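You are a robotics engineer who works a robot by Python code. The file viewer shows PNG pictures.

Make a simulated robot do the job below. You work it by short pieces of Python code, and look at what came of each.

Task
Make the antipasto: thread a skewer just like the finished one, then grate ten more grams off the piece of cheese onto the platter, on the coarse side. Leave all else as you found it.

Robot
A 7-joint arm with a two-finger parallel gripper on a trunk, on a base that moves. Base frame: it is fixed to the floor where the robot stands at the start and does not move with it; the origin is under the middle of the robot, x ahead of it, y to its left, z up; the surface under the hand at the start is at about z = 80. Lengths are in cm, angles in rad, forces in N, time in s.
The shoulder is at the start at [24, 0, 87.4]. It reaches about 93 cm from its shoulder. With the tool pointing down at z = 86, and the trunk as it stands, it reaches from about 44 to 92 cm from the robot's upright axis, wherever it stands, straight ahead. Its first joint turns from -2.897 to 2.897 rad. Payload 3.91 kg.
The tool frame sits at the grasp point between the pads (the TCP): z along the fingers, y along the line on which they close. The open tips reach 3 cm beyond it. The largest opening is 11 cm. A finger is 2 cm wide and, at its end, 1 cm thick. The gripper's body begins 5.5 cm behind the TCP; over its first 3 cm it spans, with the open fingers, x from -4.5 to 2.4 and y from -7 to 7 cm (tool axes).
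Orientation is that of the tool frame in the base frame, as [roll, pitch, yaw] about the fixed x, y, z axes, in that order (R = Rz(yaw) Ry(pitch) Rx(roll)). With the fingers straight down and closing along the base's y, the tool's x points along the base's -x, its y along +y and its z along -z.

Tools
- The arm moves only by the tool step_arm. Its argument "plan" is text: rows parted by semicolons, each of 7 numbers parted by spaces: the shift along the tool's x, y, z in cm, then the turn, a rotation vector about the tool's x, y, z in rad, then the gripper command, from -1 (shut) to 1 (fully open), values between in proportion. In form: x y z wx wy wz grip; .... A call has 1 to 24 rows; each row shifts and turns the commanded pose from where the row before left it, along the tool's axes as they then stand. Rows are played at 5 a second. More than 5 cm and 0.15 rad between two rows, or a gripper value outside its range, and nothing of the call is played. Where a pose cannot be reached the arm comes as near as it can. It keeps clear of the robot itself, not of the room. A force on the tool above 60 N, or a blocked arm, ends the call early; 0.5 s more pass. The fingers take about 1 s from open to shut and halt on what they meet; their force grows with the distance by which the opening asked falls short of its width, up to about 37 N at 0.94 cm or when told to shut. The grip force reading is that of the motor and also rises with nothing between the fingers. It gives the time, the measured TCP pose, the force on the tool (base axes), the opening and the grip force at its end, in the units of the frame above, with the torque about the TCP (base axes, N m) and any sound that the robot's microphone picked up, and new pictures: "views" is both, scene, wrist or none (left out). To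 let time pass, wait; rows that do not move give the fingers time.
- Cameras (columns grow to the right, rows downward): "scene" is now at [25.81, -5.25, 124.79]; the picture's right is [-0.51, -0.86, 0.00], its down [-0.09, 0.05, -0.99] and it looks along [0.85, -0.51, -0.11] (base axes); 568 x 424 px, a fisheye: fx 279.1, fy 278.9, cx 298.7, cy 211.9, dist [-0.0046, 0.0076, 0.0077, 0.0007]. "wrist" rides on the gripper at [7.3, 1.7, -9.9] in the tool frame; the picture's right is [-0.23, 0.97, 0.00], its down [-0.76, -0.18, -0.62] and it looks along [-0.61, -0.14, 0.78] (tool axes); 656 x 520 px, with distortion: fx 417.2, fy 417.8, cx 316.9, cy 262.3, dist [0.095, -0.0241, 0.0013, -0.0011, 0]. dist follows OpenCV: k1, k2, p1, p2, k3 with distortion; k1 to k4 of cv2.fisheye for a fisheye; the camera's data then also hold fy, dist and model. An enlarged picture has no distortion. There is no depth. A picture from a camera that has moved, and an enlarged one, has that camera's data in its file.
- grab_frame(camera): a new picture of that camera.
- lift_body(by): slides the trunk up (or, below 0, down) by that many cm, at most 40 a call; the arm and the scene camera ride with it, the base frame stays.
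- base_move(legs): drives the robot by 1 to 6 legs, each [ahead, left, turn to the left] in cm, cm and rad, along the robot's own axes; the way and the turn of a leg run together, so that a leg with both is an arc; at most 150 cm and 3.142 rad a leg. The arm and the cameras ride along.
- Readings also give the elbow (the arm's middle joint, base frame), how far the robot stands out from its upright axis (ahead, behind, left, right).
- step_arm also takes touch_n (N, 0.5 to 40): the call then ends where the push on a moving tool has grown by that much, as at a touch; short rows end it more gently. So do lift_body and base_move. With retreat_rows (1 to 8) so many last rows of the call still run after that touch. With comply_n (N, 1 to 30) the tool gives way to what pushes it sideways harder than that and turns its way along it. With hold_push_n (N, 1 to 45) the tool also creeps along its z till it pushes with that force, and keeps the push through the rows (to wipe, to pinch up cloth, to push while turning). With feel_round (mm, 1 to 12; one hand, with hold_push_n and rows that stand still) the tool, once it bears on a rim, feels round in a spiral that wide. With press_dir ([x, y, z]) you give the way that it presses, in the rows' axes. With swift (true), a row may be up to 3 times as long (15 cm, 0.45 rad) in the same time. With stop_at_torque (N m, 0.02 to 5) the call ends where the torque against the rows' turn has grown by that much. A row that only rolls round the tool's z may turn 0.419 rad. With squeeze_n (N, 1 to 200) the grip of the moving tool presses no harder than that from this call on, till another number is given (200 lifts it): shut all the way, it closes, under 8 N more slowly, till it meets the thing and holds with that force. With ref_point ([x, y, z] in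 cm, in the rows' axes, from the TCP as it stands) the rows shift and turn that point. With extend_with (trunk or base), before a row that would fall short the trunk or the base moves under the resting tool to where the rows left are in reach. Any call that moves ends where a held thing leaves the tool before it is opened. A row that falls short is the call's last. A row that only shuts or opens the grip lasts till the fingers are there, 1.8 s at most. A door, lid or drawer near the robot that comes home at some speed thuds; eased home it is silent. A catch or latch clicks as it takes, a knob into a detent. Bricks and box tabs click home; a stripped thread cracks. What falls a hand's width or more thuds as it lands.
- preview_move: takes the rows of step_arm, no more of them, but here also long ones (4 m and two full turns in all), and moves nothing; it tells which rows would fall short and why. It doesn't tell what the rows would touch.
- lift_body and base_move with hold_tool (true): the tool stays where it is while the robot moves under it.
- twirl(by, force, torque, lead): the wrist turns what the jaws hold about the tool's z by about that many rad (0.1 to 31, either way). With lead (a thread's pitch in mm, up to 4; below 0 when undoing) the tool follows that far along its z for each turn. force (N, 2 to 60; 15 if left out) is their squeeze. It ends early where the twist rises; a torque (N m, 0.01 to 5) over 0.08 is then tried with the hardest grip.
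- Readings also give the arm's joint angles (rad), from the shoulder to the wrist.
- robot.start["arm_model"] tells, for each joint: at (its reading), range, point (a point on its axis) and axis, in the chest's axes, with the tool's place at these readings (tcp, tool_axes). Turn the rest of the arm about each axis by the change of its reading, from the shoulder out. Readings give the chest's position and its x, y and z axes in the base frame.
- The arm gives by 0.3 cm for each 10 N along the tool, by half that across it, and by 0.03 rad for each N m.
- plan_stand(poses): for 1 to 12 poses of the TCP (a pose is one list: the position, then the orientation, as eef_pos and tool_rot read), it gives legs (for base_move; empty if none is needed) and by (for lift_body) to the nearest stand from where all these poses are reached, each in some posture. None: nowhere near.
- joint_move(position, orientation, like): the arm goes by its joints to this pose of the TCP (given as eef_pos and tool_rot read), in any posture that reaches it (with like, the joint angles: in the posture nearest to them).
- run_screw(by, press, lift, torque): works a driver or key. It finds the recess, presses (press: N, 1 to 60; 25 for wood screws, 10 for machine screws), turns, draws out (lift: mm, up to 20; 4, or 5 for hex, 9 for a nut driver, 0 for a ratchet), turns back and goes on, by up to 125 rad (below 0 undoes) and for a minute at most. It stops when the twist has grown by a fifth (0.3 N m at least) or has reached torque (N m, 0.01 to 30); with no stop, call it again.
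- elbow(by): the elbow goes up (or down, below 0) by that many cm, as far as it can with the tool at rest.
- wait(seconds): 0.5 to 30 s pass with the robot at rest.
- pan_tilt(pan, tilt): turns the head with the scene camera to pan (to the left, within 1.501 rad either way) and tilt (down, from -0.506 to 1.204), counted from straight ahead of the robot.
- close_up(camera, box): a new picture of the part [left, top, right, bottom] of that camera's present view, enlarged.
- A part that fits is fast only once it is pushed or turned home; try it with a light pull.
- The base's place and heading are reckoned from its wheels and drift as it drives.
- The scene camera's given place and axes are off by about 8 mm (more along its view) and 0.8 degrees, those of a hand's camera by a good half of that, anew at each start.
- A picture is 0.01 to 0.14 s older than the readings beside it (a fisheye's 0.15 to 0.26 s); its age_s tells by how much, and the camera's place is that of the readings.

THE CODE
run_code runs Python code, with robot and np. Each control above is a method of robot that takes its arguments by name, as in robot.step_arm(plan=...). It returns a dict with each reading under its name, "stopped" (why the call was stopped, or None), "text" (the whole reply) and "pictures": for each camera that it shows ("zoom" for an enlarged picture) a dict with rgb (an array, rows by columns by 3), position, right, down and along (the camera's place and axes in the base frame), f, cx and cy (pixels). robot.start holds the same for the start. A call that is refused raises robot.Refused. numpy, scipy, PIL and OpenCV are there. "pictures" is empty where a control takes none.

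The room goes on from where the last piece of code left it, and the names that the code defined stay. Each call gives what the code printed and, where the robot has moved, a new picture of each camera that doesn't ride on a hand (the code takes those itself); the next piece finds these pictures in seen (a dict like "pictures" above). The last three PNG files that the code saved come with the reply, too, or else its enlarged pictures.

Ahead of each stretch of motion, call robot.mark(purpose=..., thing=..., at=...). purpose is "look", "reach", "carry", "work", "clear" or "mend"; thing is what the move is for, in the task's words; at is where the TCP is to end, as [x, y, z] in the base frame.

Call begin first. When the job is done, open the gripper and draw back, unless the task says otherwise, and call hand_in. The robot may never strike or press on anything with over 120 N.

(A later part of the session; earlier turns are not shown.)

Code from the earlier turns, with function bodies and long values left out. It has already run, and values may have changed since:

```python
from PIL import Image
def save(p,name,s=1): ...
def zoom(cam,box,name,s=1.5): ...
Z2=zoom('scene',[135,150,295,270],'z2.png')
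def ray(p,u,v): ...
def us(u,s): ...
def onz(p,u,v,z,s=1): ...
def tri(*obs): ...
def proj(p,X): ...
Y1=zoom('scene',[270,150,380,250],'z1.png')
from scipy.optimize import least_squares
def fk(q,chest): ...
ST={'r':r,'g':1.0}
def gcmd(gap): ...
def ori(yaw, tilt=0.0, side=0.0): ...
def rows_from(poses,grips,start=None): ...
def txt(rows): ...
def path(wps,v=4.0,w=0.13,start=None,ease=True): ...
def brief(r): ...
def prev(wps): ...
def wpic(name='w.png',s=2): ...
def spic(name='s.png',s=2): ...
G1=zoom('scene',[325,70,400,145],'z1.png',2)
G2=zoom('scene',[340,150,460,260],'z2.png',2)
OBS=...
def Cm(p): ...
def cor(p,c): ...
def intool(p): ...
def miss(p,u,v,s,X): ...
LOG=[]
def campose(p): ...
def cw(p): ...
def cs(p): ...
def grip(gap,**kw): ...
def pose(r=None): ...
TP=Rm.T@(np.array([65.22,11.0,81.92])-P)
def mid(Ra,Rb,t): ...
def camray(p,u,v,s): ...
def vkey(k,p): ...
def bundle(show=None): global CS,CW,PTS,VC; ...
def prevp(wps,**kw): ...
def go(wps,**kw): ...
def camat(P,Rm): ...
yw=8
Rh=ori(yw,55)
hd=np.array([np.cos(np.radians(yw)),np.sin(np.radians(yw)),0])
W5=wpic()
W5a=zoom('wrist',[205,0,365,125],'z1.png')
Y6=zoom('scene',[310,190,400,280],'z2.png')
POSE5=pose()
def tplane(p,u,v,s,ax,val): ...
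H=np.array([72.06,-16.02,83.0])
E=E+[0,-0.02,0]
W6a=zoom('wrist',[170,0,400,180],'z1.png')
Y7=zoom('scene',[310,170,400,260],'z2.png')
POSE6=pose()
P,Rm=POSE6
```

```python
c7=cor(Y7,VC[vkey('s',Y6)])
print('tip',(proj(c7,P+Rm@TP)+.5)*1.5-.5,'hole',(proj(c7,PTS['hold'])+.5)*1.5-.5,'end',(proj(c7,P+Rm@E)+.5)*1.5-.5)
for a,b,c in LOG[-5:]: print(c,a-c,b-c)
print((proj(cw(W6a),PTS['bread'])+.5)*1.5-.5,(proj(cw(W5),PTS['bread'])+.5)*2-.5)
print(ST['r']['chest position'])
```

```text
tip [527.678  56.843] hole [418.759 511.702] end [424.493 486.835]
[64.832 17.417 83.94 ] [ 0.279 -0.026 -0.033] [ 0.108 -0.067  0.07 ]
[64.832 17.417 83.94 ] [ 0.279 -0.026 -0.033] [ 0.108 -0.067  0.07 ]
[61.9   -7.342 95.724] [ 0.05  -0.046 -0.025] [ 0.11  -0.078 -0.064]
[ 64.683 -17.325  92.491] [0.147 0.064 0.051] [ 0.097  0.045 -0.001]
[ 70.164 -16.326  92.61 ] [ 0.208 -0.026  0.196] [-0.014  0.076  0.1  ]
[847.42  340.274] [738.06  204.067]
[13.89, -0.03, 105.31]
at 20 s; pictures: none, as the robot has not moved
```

```python
P,Rm=pose()
r=go([(P+[-0.05,0.03,-0.5],Rm),(P+[-0.05,0.03,-3.8],Rm)],v=0.3,touch_n=3,ease=False)
P,Rm=pose();print(P+Rm@E)
W7=wpic();Y8=zoom('scene',[310,170,400,260],'z2.png')
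```

```text
t 21.5 pos [70.24, -16.13, 91.47] rot [-3.136, 0.961, -2.997] F [0.4, -0.8, 0.2] T [0.01, -0.03, -0.01] gap 0.26 37.2 
 q [1.717, 1.637, -1.663, 2.328, -2.239, 0.661, -2.318] elb [22.33, -35.98, 107.47] stop stopped in row 6: the force on the tool changed by as much as was asked; the commanded pose now lies on the row's line, as far along as the tool got
  >> joints allow a turn about the tool's z of: [6.283, -1.047]
  >> stopped in row 6: the force on the tool changed by as much as was asked; the commanded pose now lies on the row's line, as far along as the tool got
 err [0.044 0.103 2.573] [-0.    -0.007  0.002] rows 13
[ 72.285 -15.938  82.627]
at 21 s; pictures: scene, w.png, z2.png
```

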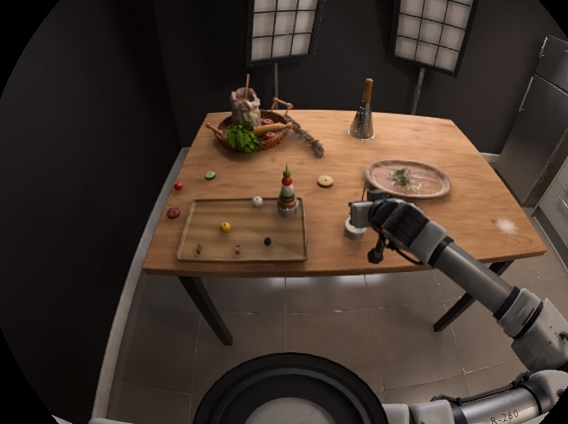

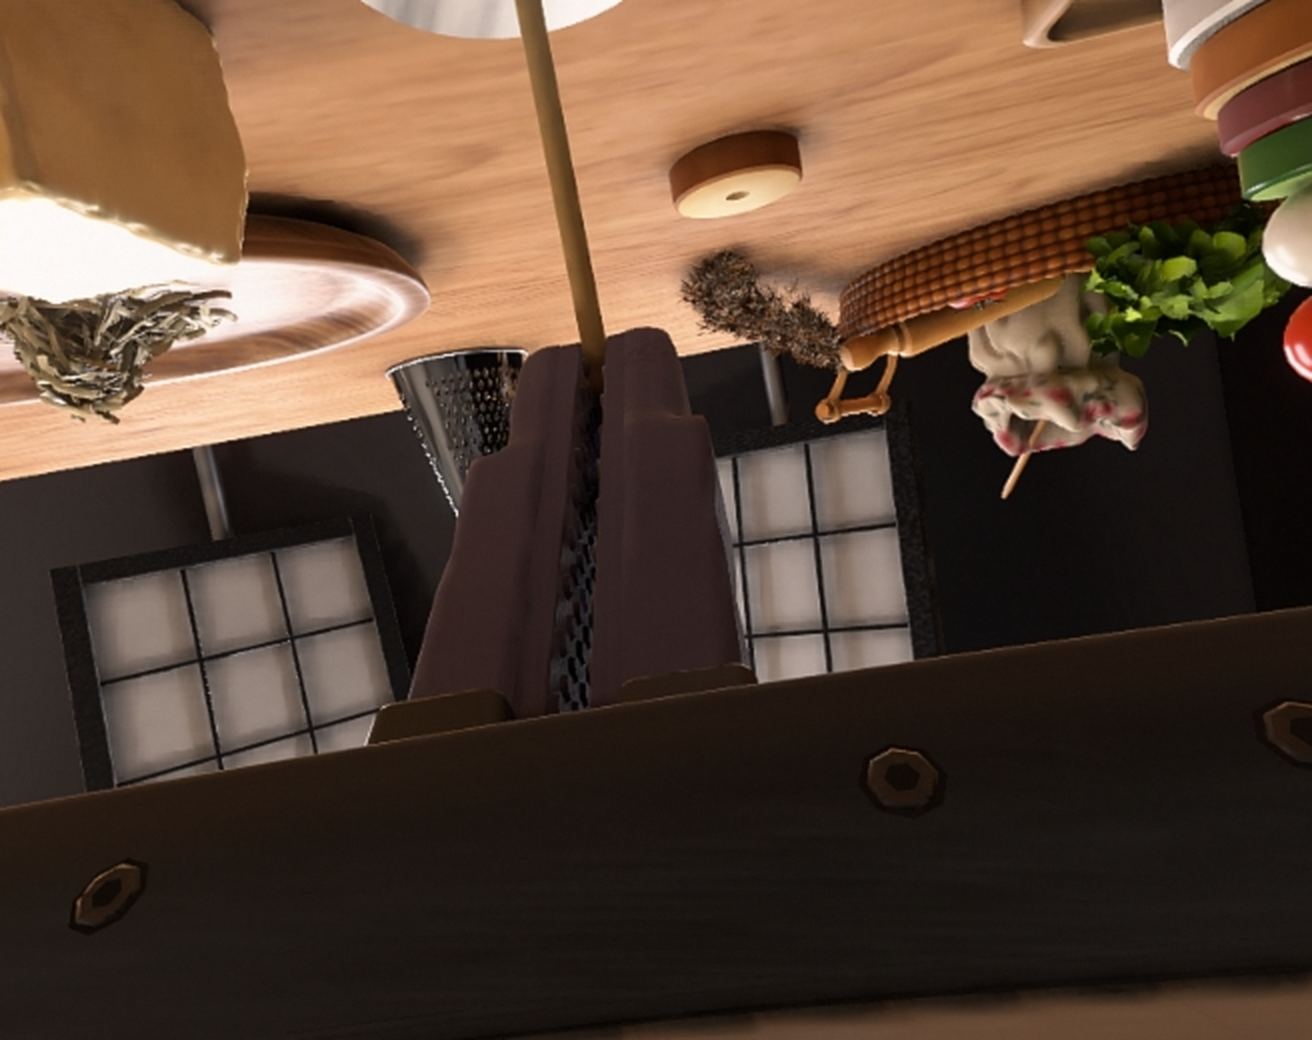

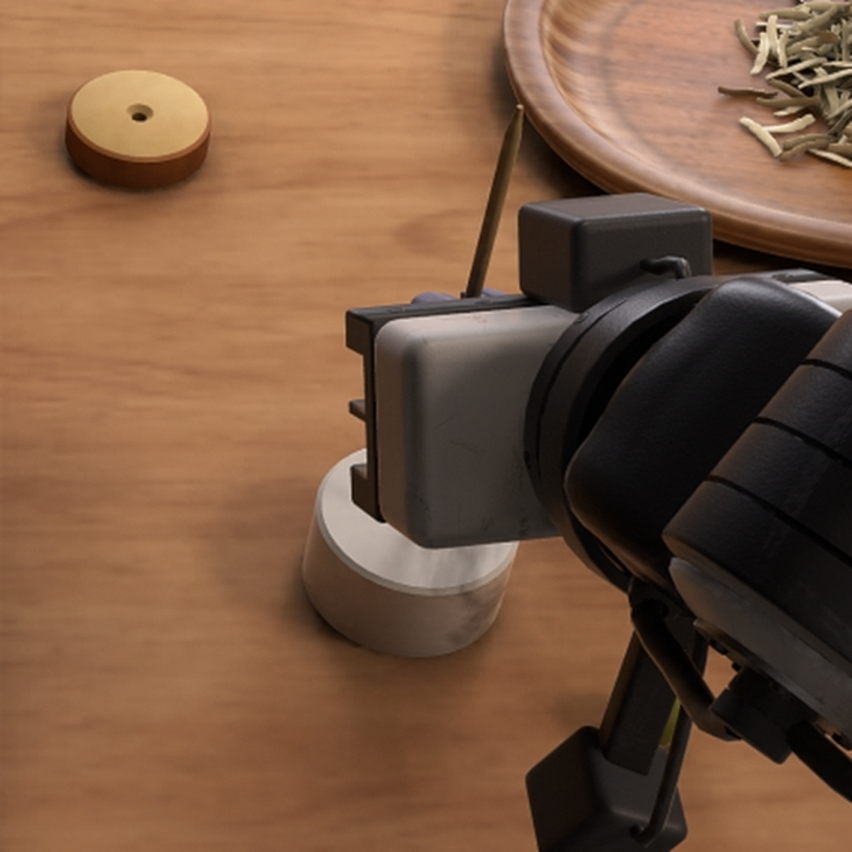

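```python
W7a=zoom('wrist',[170,0,330,125],'z1.png')
def circfit(X,R=None):
    X=np.array(X)[:,:2];f=(lambda c:np.linalg.norm(X-c[:2],axis=1)-(R or c[2]))
    so=least_squares(f,np.r_[H[:2],2.6] if R is None else H[:2],loss='soft_l1',f_scale=0.03);return so.x,np.std(f(so.x))
def rimpts(p,us_):
    a=p['rgb'].astype(float);m=(a[...,2]/(a[...,0]+1)>0.82);out=[]
    for u in us_:
        vv=np.where(m[:300,u])[0]
        if len(vv)>3: out.append((u,vv.max()+0.5))
    return out
X5=[onz(cw(W5a),u,v,83.0) for u,v in rimpts(W5a,range(125,570,6))]+[onz(cw(W5a),u,v,83.0,1.5) for u,v in ((141,170),(160,108),(210,48),(270,2),(905,5),(912,50))]
c5=circfit(X5);print(c5)
X7=[onz(cw(W7a),u,v,83.0) for u,v in rimpts(W7a,range(10,650,6))]
print(circfit(X7),circfit(X7,c5[0][2]))
a=tplane(W7a,*[(579,0)][0],1.5,1,0)
print((proj(cw(W7),PTS['bread'])+.5)*2-.5, (proj(cw(intool(W7a)),E+(TP-E)*.1)+.5)*1.5-.5,(proj(cw(intool(W7a)),E+(TP-E)*.3)+.5)*1.5-.5)
Pc,Rc=campose(W7a);print('end by cam pose',Pc+Rc@E)
```

```text
(array([ 72.126, -16.022,   2.722]), np.float64(0.40312687734795294))
(array([ 72.19 , -16.004,   2.792]), np.float64(0.0743463282803617)) (array([ 72.268, -16.026]), np.float64(0.07599456449322901))
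[737.935 190.668] [596.82   81.873] [714.097 684.512]
end by cam pose [ 72.298 -15.988  82.687]
at 21 s; pictures: z1.png
```

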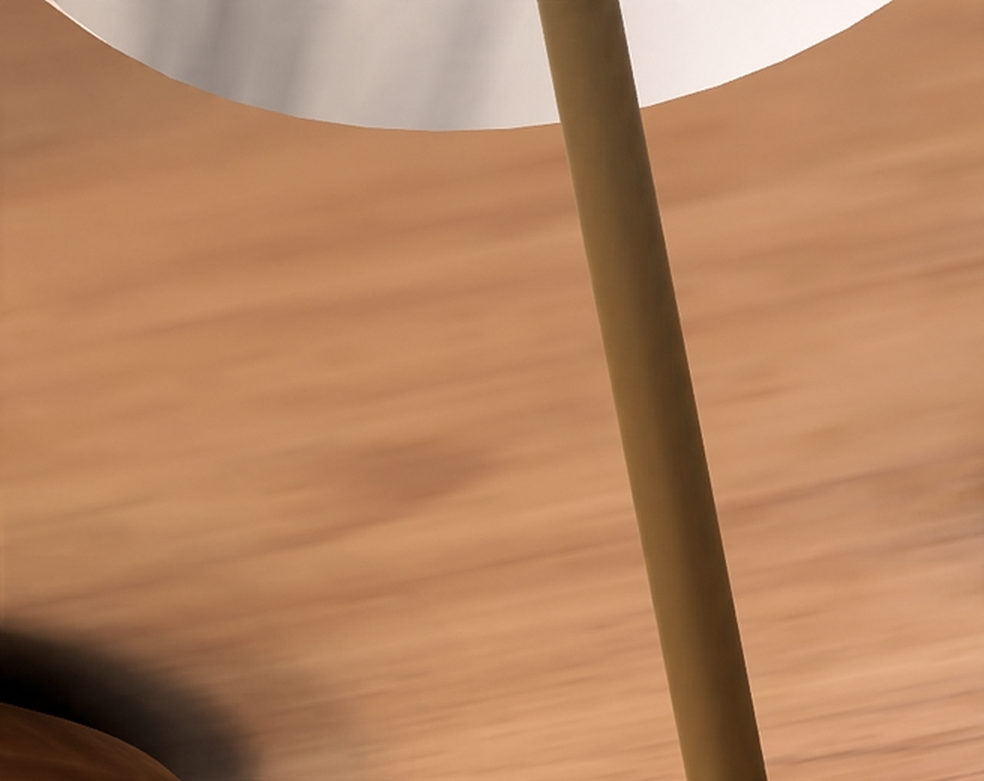

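```python
P,Rm=pose()
robot.mark(purpose='work',thing='skewer',at=list(P+[0,0,-2.3]))
r=go([(P+[-0.03,0,-2.8],Rm)],v=0.3,touch_n=12,ease=False)
P,Rm=pose();print(P+Rm@E)
W8=wpic();Y9=zoom('scene',[310,170,400,260],'z2.png')
```

```text
t 24.3 pos [70.16, -16.25, 89.33] rot [3.137, 0.957, -2.999] F [0.1, 1.2, 3.5] T [0.07, -0.09, -0.02] gap 0.26 37.5 
 q [1.716, 1.597, -1.714, 2.32, -2.29, 0.648, -2.325] elb [22.32, -36.09, 106.06] stop stopped in row 10: the force on the tool changed by as much as was asked; the commanded pose now lies on the row's line, as far along as the tool got
  >> joints allow a turn about the tool's z of: [6.283, -1.222]
  >> stopped in row 10: the force on the tool changed by as much as was asked; the commanded pose now lies on the row's line, as far along as the tool got
 err [-0.074 -0.064  0.614] [0.005 0.005 0.007] rows 10
[ 72.132 -15.944  80.432]
at 24 s; pictures: scene, w.png, z2.png
```

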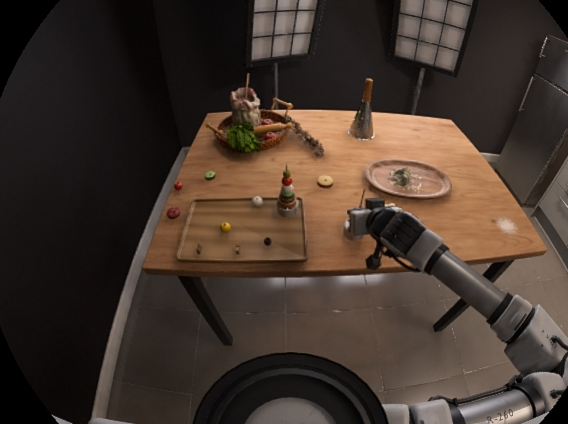

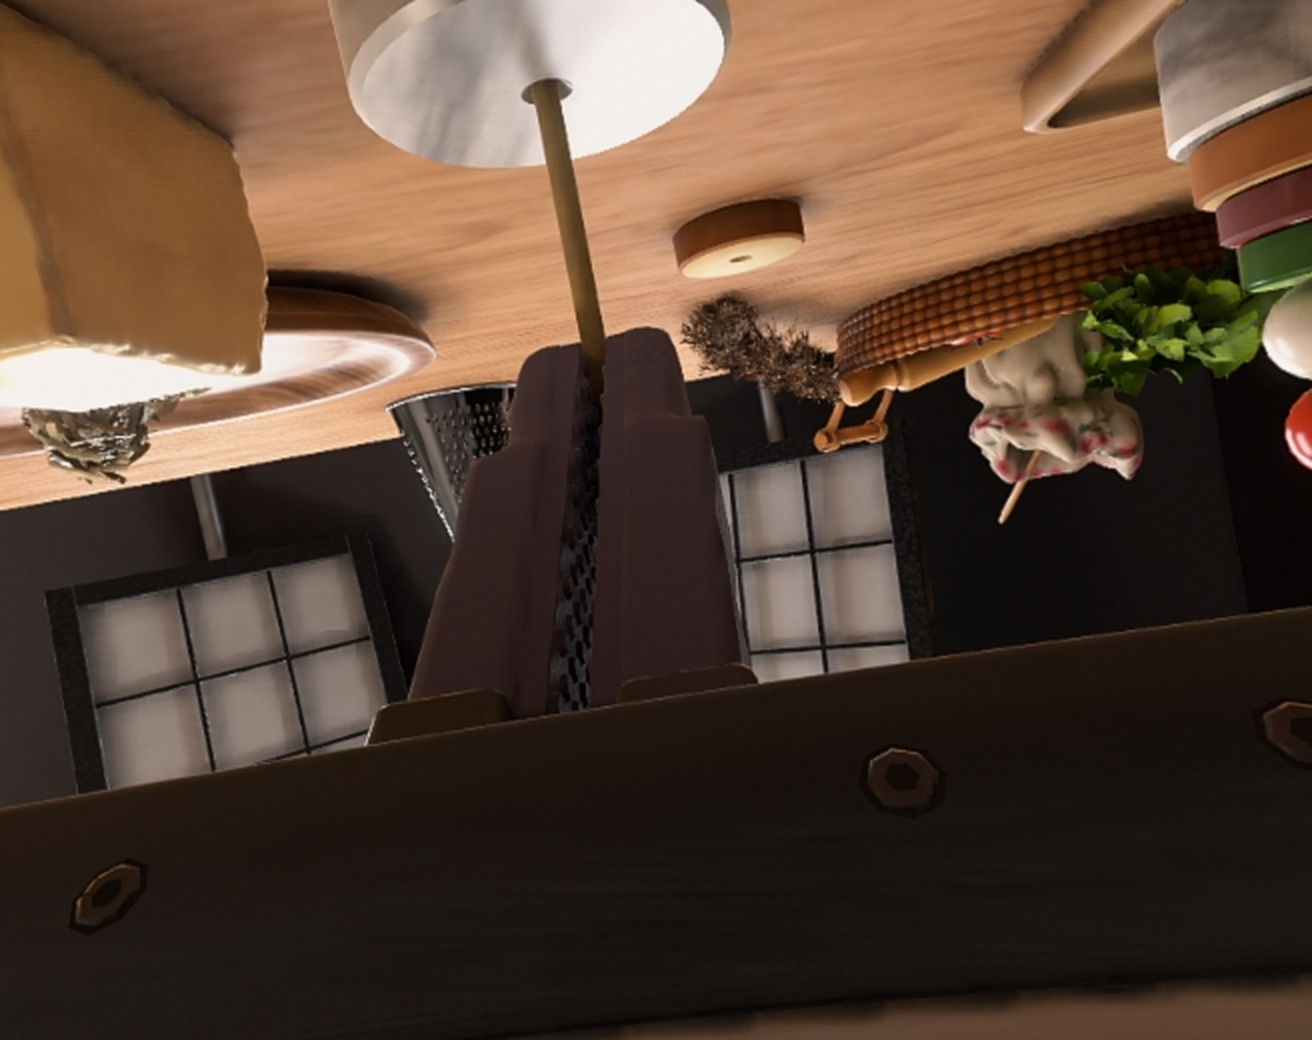

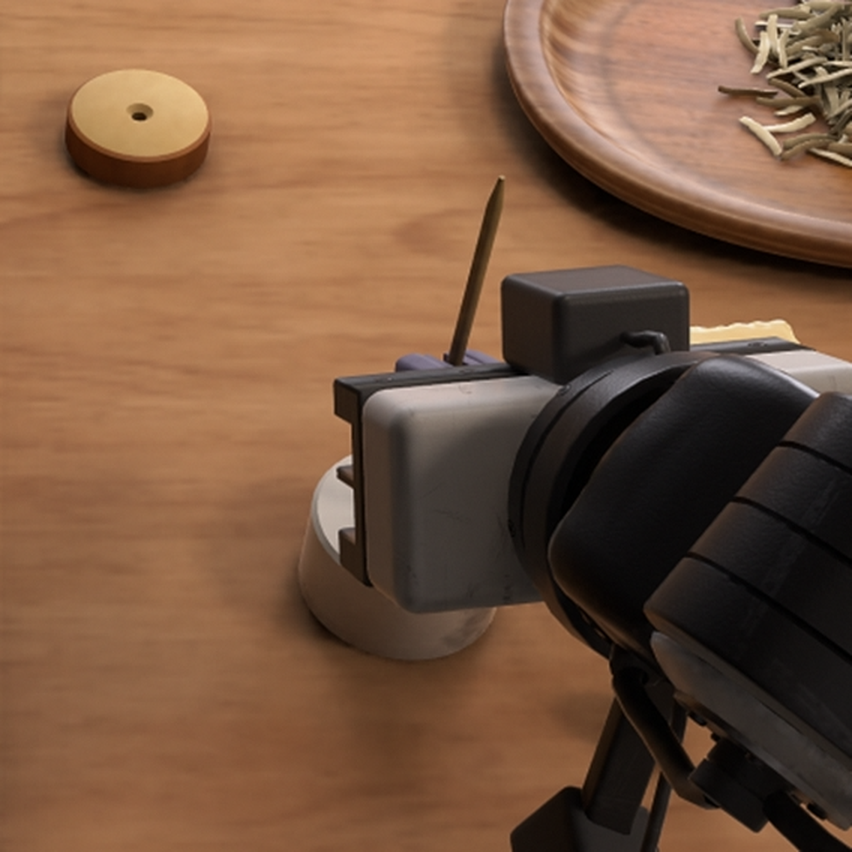

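```python
W8a=zoom('wrist',[160,0,380,170],'a.png');POSE8=pose()
P,Rm=pose()
robot.mark(purpose='clear',thing='skewer',at=list(P-4.5*Rm[:,2]+[0,0,10]))
g=gcmd(7)
r=robot.step_arm(plan=txt([[0,0,0,0,0,0,gcmd(2)],[0,0,-1,0,0,0,g],[0,0,-2,0,0,0,g],[0,0,-1.5,0,0,0,g]]),views='none');ST['r']=r;ST['g']=g;brief(r)
Y10=zoom('scene',[310,170,400,260],'a.png')
r=robot.lift_body(by=10);ST['r']=r;brief(r)
W9=wpic();Y11=zoom('scene',[305,170,400,270],'z2.png')
print('grater',onz(cs(G1),490,975,80.2,2),onz(cs(G1),323,960,80.2,2),onz(cs(G1),659,990,80.2,2))
print('platter',[onz(cs(G2),u,v,82,2) for u,v in ((500,192),(1022,410))],onz(cs(Y1),721,210,82,1.5))
```

```text
t 26.2 pos [66.45, -16.86, 91.89] rot [3.137, 0.957, -3.001] F [0.9, -0.9, -0.5] T [0.0, -0.01, -0.01] gap 6.94 0.2 
 q [1.836, 1.679, -1.667, 2.412, -2.194, 0.607, -2.351] elb [17.84, -35.41, 108.82] stop None
  >> joints allow a turn about the tool's z of: [6.283, -0.873]
t 27.9 pos [66.48, -16.75, 101.74] rot [3.134, 0.956, -3.0] F [-0.9, -0.1, 0.5] T [0.0, 0.02, 0.01] gap 6.94 0.1 
 q [1.836, 1.677, -1.663, 2.412, -2.189, 0.611, -2.353] elb [17.99, -35.32, 118.77] stop None
grater [124.357 -27.033  80.2  ] [125.168 -21.623  80.2  ] [123.555 -32.461  80.2  ]
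platter [array([104.241, -36.793,  82.   ]), array([ 90.122, -53.227,  82.   ])] [ 95.845 -22.608  82.   ]
at 28 s; pictures: scene, a.png, w.png, z2.png
```

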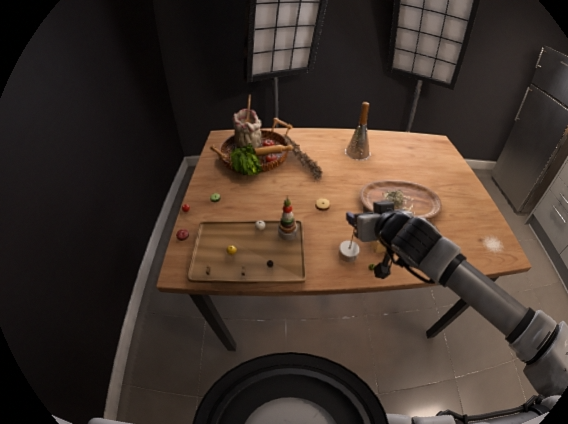

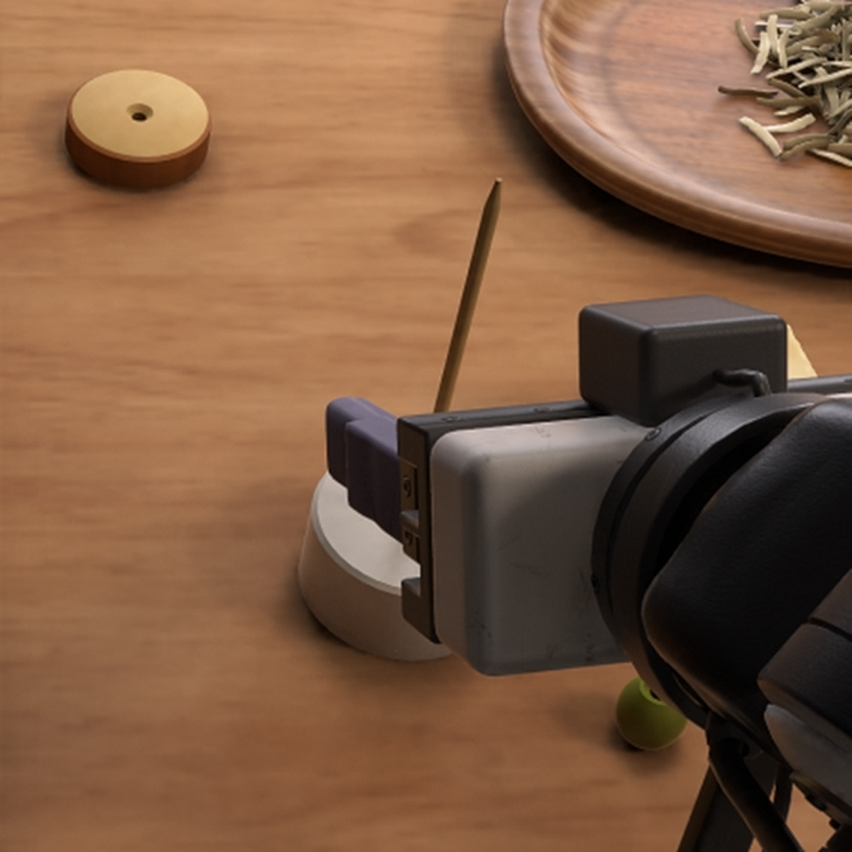

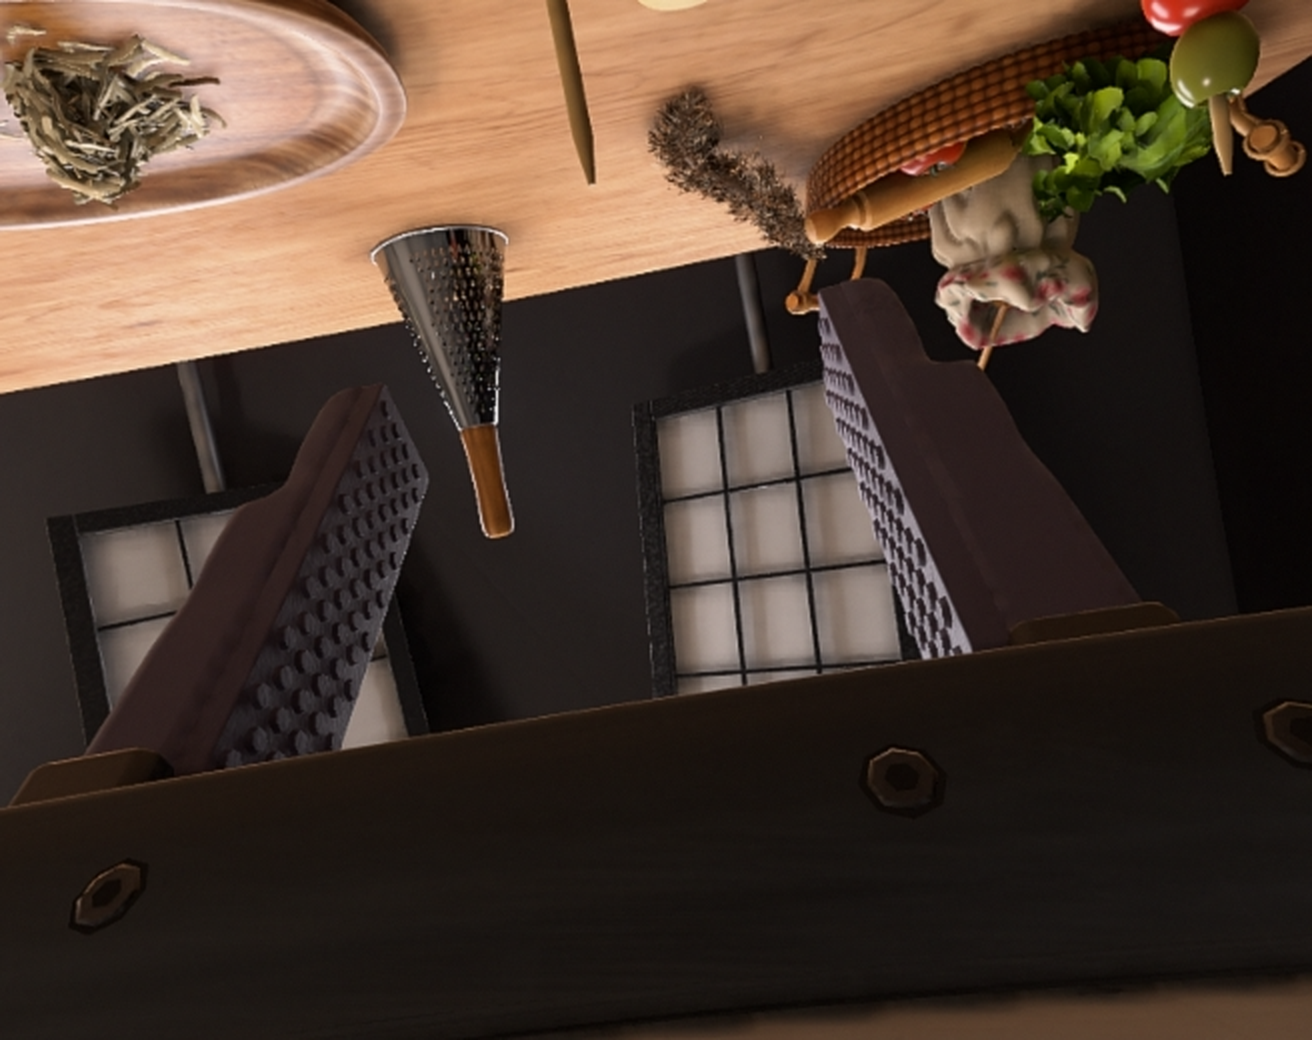

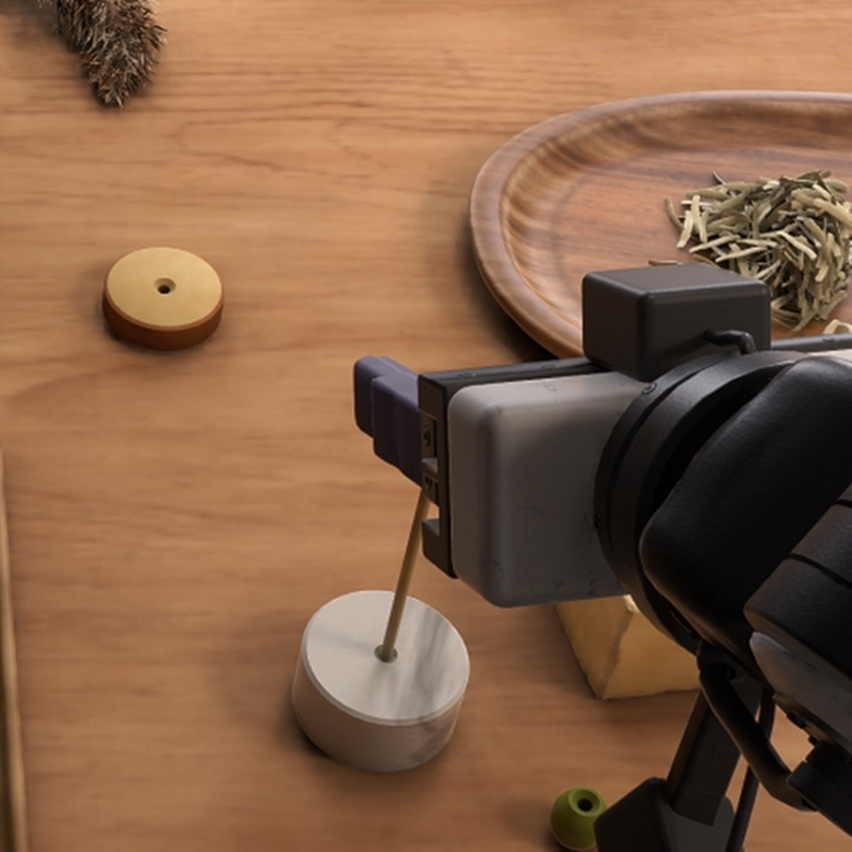

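```python
W9a=zoom('wrist',[160,70,320,280],'a.png');Image.open('a.png').rotate(180).save('a.png')
W9b=zoom('wrist',[0,0,210,130],'b.png');Image.open('b.png').rotate(180).save('b.png')
OBS['mytip']=[('w',W9,592,183,2),('s',Y10,498,179,1.5)];OBS['mtip'].append(('w',W9,1227,174,2));OBS['bread']+=[('s',Y10,139,112,1.5),('s',Y11,164,286,1.5)]
bundle(['mytip','bread','mtip'])
robot.mark(purpose='reach',thing='bread slice',at=[91.8,-9.6,83.3])
r=robot.base_move(legs=[[17,0,0]]);ST['r']=r;brief(r);print(r['robot x, y, heading'])
S3=r['pictures']['scene'];save(S3,'s.png',2)
```

```text
cost 17.4 CW [ 0.342  0.037  0.762 -0.005  0.006  0.001] [0.033 0.042 0.04  0.003 0.002 0.001] 
CS [ 0.206  0.494 -0.445 -0.     0.013 -0.012] [0.144 0.184 0.089 0.003 0.002 0.002] [0.964 0.085 2.995]
mtip [79.311  1.82  96.339] [0.081 0.051 0.064] [0.02 0.01 0.   0.   0.  ]
bread [91.841 -9.567 81.277] [0.157 0.065 0.119] [0.02 0.02 0.02 0.01 0.02 0.  ]
mytip [ 71.846 -15.853  95.658] [0.17  0.053 0.092] [0. 0.]
t 29.6 pos [83.4, -16.39, 101.69] rot [3.136, 0.955, -2.993] F [-0.9, 0.1, -0.5] T [0.02, 0.0, 0.03] gap 6.94 0.1 
 q [1.836, 1.679, -1.662, 2.412, -2.189, 0.611, -2.353] elb [34.55, -35.28, 118.84] stop None
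[16.73, 0.0, 0.009]
at 30 s; pictures: scene, a.png, b.png, s.png
```

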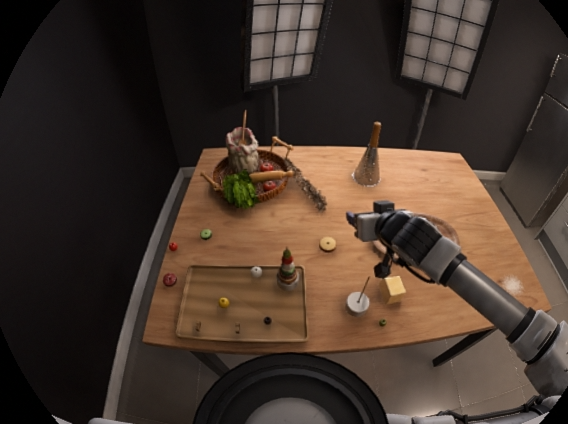

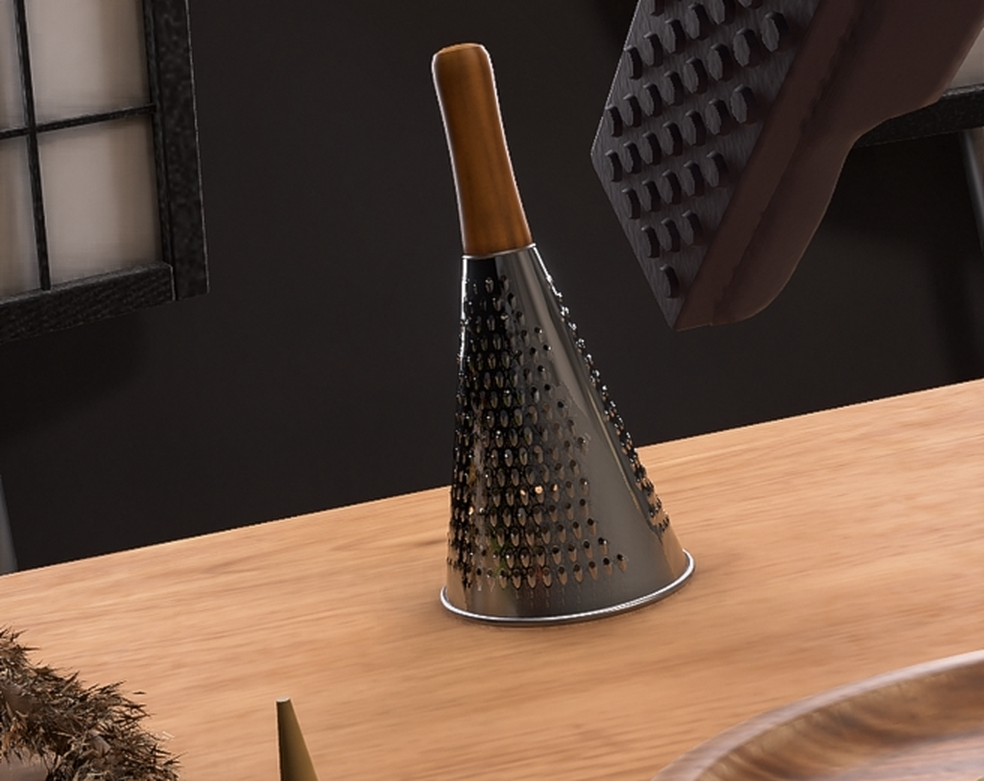

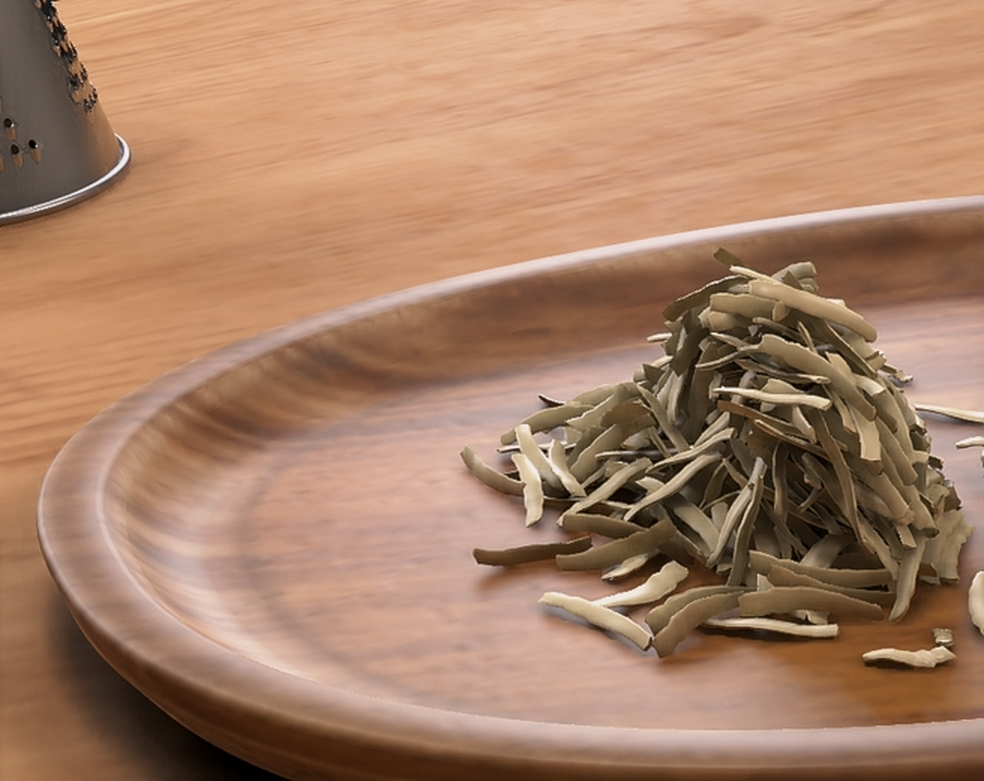

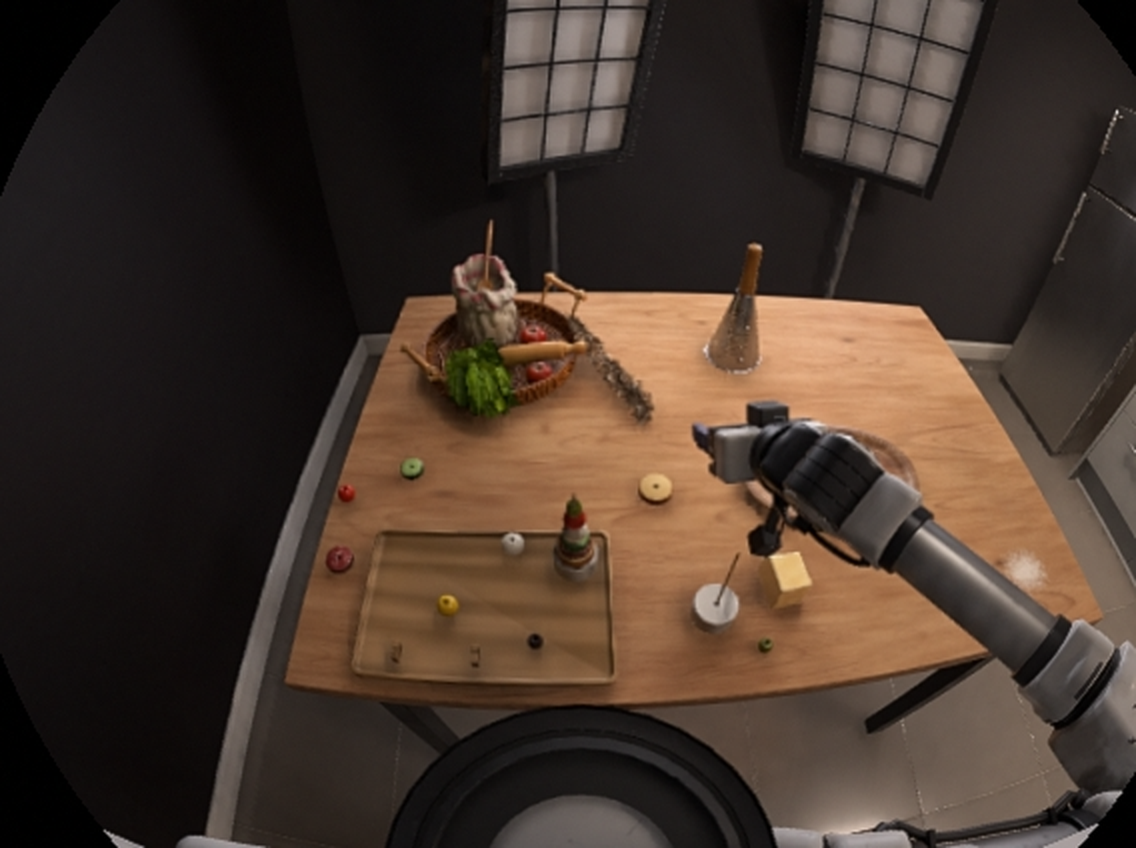

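```python
X1=zoom('scene',[310,230,415,335],'z1.png',2)
X2=zoom('scene',[155,220,300,340],'z2.png',2)
W10a=zoom('wrist',[110,20,250,300],'a.png');Image.open('a.png').rotate(180).save('a.png')
```

```text
at 30 s; pictures: z1.png, z2.png, a.png
```

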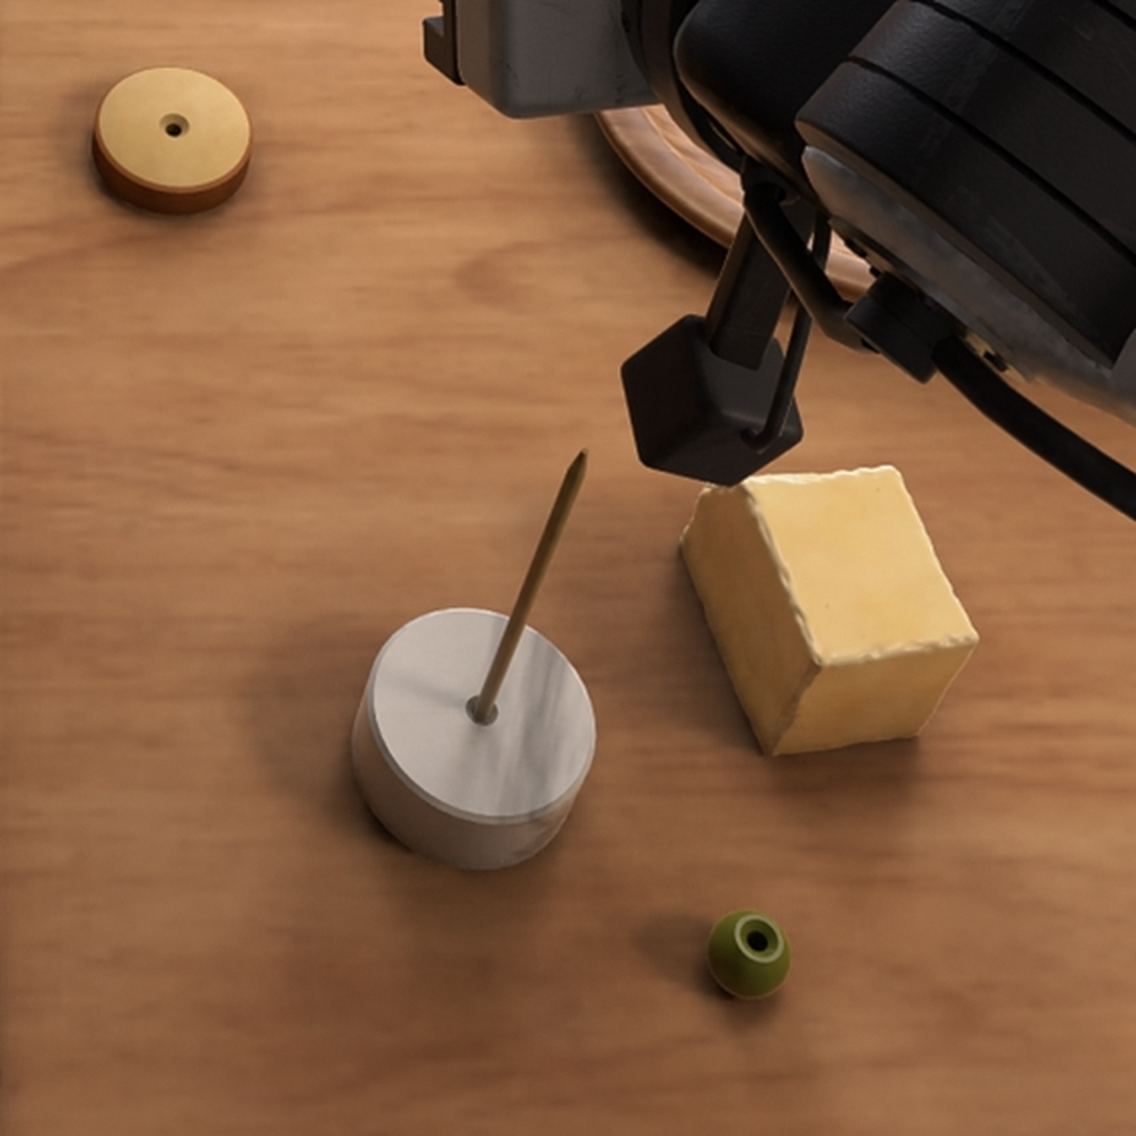

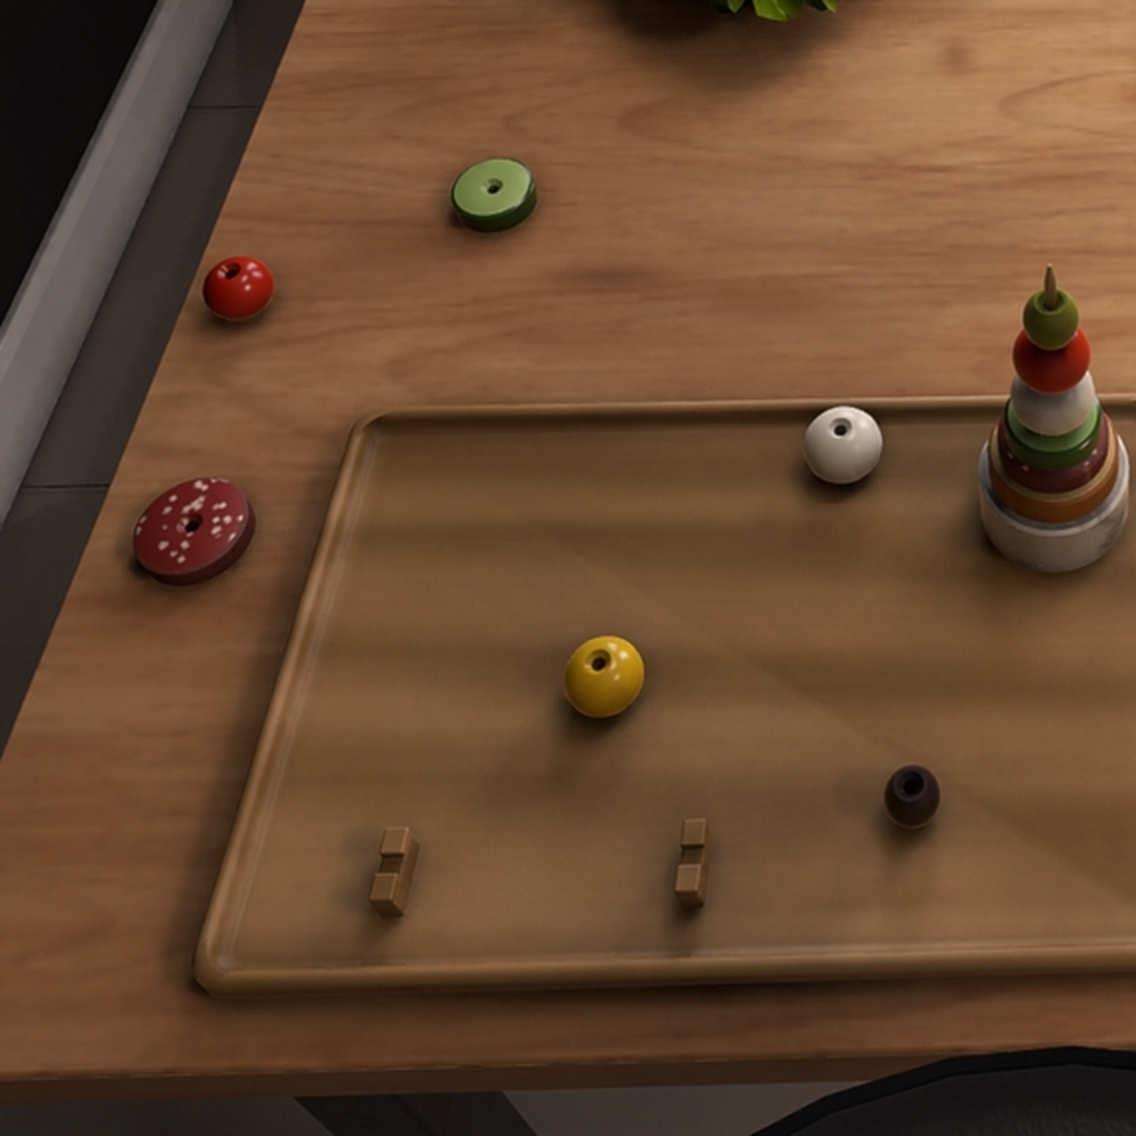

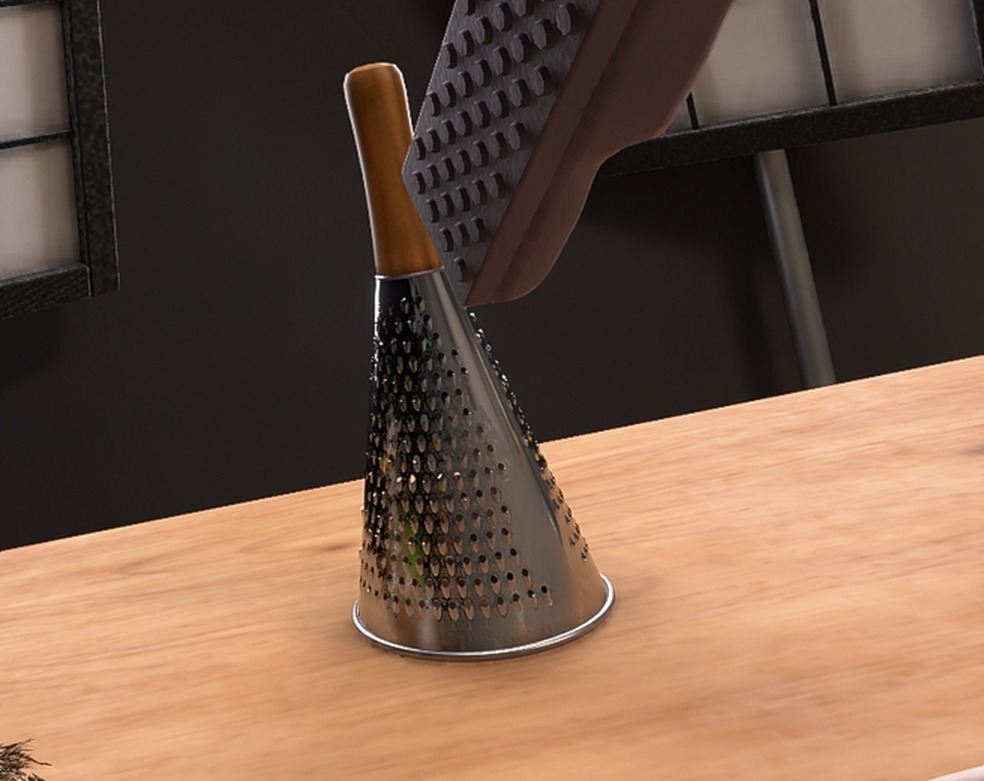

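```python
N={}
for n,p,u,v in [('bread',X1,174,125),('mytip',X1,585,450),('hold',X1,482,710),('olive',X1,758,936),('cuc',X2,493,186),('salami',X2,191,523),('mozz',X2,841,426),('yel',X2,598,660),('black',X2,911,782),('mtip',X2,1050,266),('chC',X1,820,662),('chD',X1,976,637)]:
    N[n]=onz(cs(p),u,v,PTS[n][2],2);print(n,N[n],N[n]-PTS[n])
N['tom']=onz(cs(X2),231,269,82.3,2);print(N['tom'],tri((cs(X2),231,269,2),(cs(Z2),184,271,1.5)))
print('dia bread',np.linalg.norm(onz(cs(X1),95,130,81.1,2)-onz(cs(X1),253,132,81.1,2)))
Rv=ori(-60,0)
r=go([([89,-11.5,97],mid(pose()[1],Rv,0.75)),([N['bread'][0],N['bread'][1],88],Rv)],g=gcmd(7))
W11=wpic()
```

```text
bread [91.681 -9.498 81.277] [-0.16   0.069  0.   ]
mytip [ 71.731 -15.816  95.658] [-0.115  0.037  0.   ]
hold [ 71.721 -15.815  83.024] [-0.298  0.204  0.   ]
olive [ 66.479 -21.931  82.071] [-0.059  0.009  0.   ]
cuc [94.507 27.729 81.206] [-0.117  0.019  0.   ]
salami [77.611 35.284 81.062] [-0.09   0.033  0.   ]
mozz [81.075 10.343 83.081] [-0.181  0.058  0.   ]
yel [71.35  17.906 83.009] [-0.238  0.037  0.   ]
black [67.26   6.417 82.698] [-0.173 -0.03   0.   ]
mtip [79.054  1.878 96.339] [-0.257  0.058  0.   ]
chC [ 72.004 -23.912  85.301] [-0.086  0.046  0.   ]
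chD [ 72.712 -28.019  85.33 ] [-0.119  0.108  0.   ]
[88.862 37.2   82.3  ] (array([88.91 , 37.345, 82.208]), [0.09, 0.09])
dia bread 4.96412300806597
t 32.4 pos [91.52, -9.68, 88.01] rot [3.14, -0.002, 2.093] F [0.4, 0.5, 0.8] T [0.01, -0.01, 0.0] gap 6.94 0.1 
 q [1.045, 1.607, -1.772, 1.723, -1.562, 1.365, -1.415] elb [61.76, -28.82, 115.72] stop None
  >> joints allow a turn about the tool's z of: [4.363, -1.571]
 err [-0.044 -0.158 -0.012] [ 0.001  0.    -0.001] rows 12
at 32 s; pictures: scene, w.png
```

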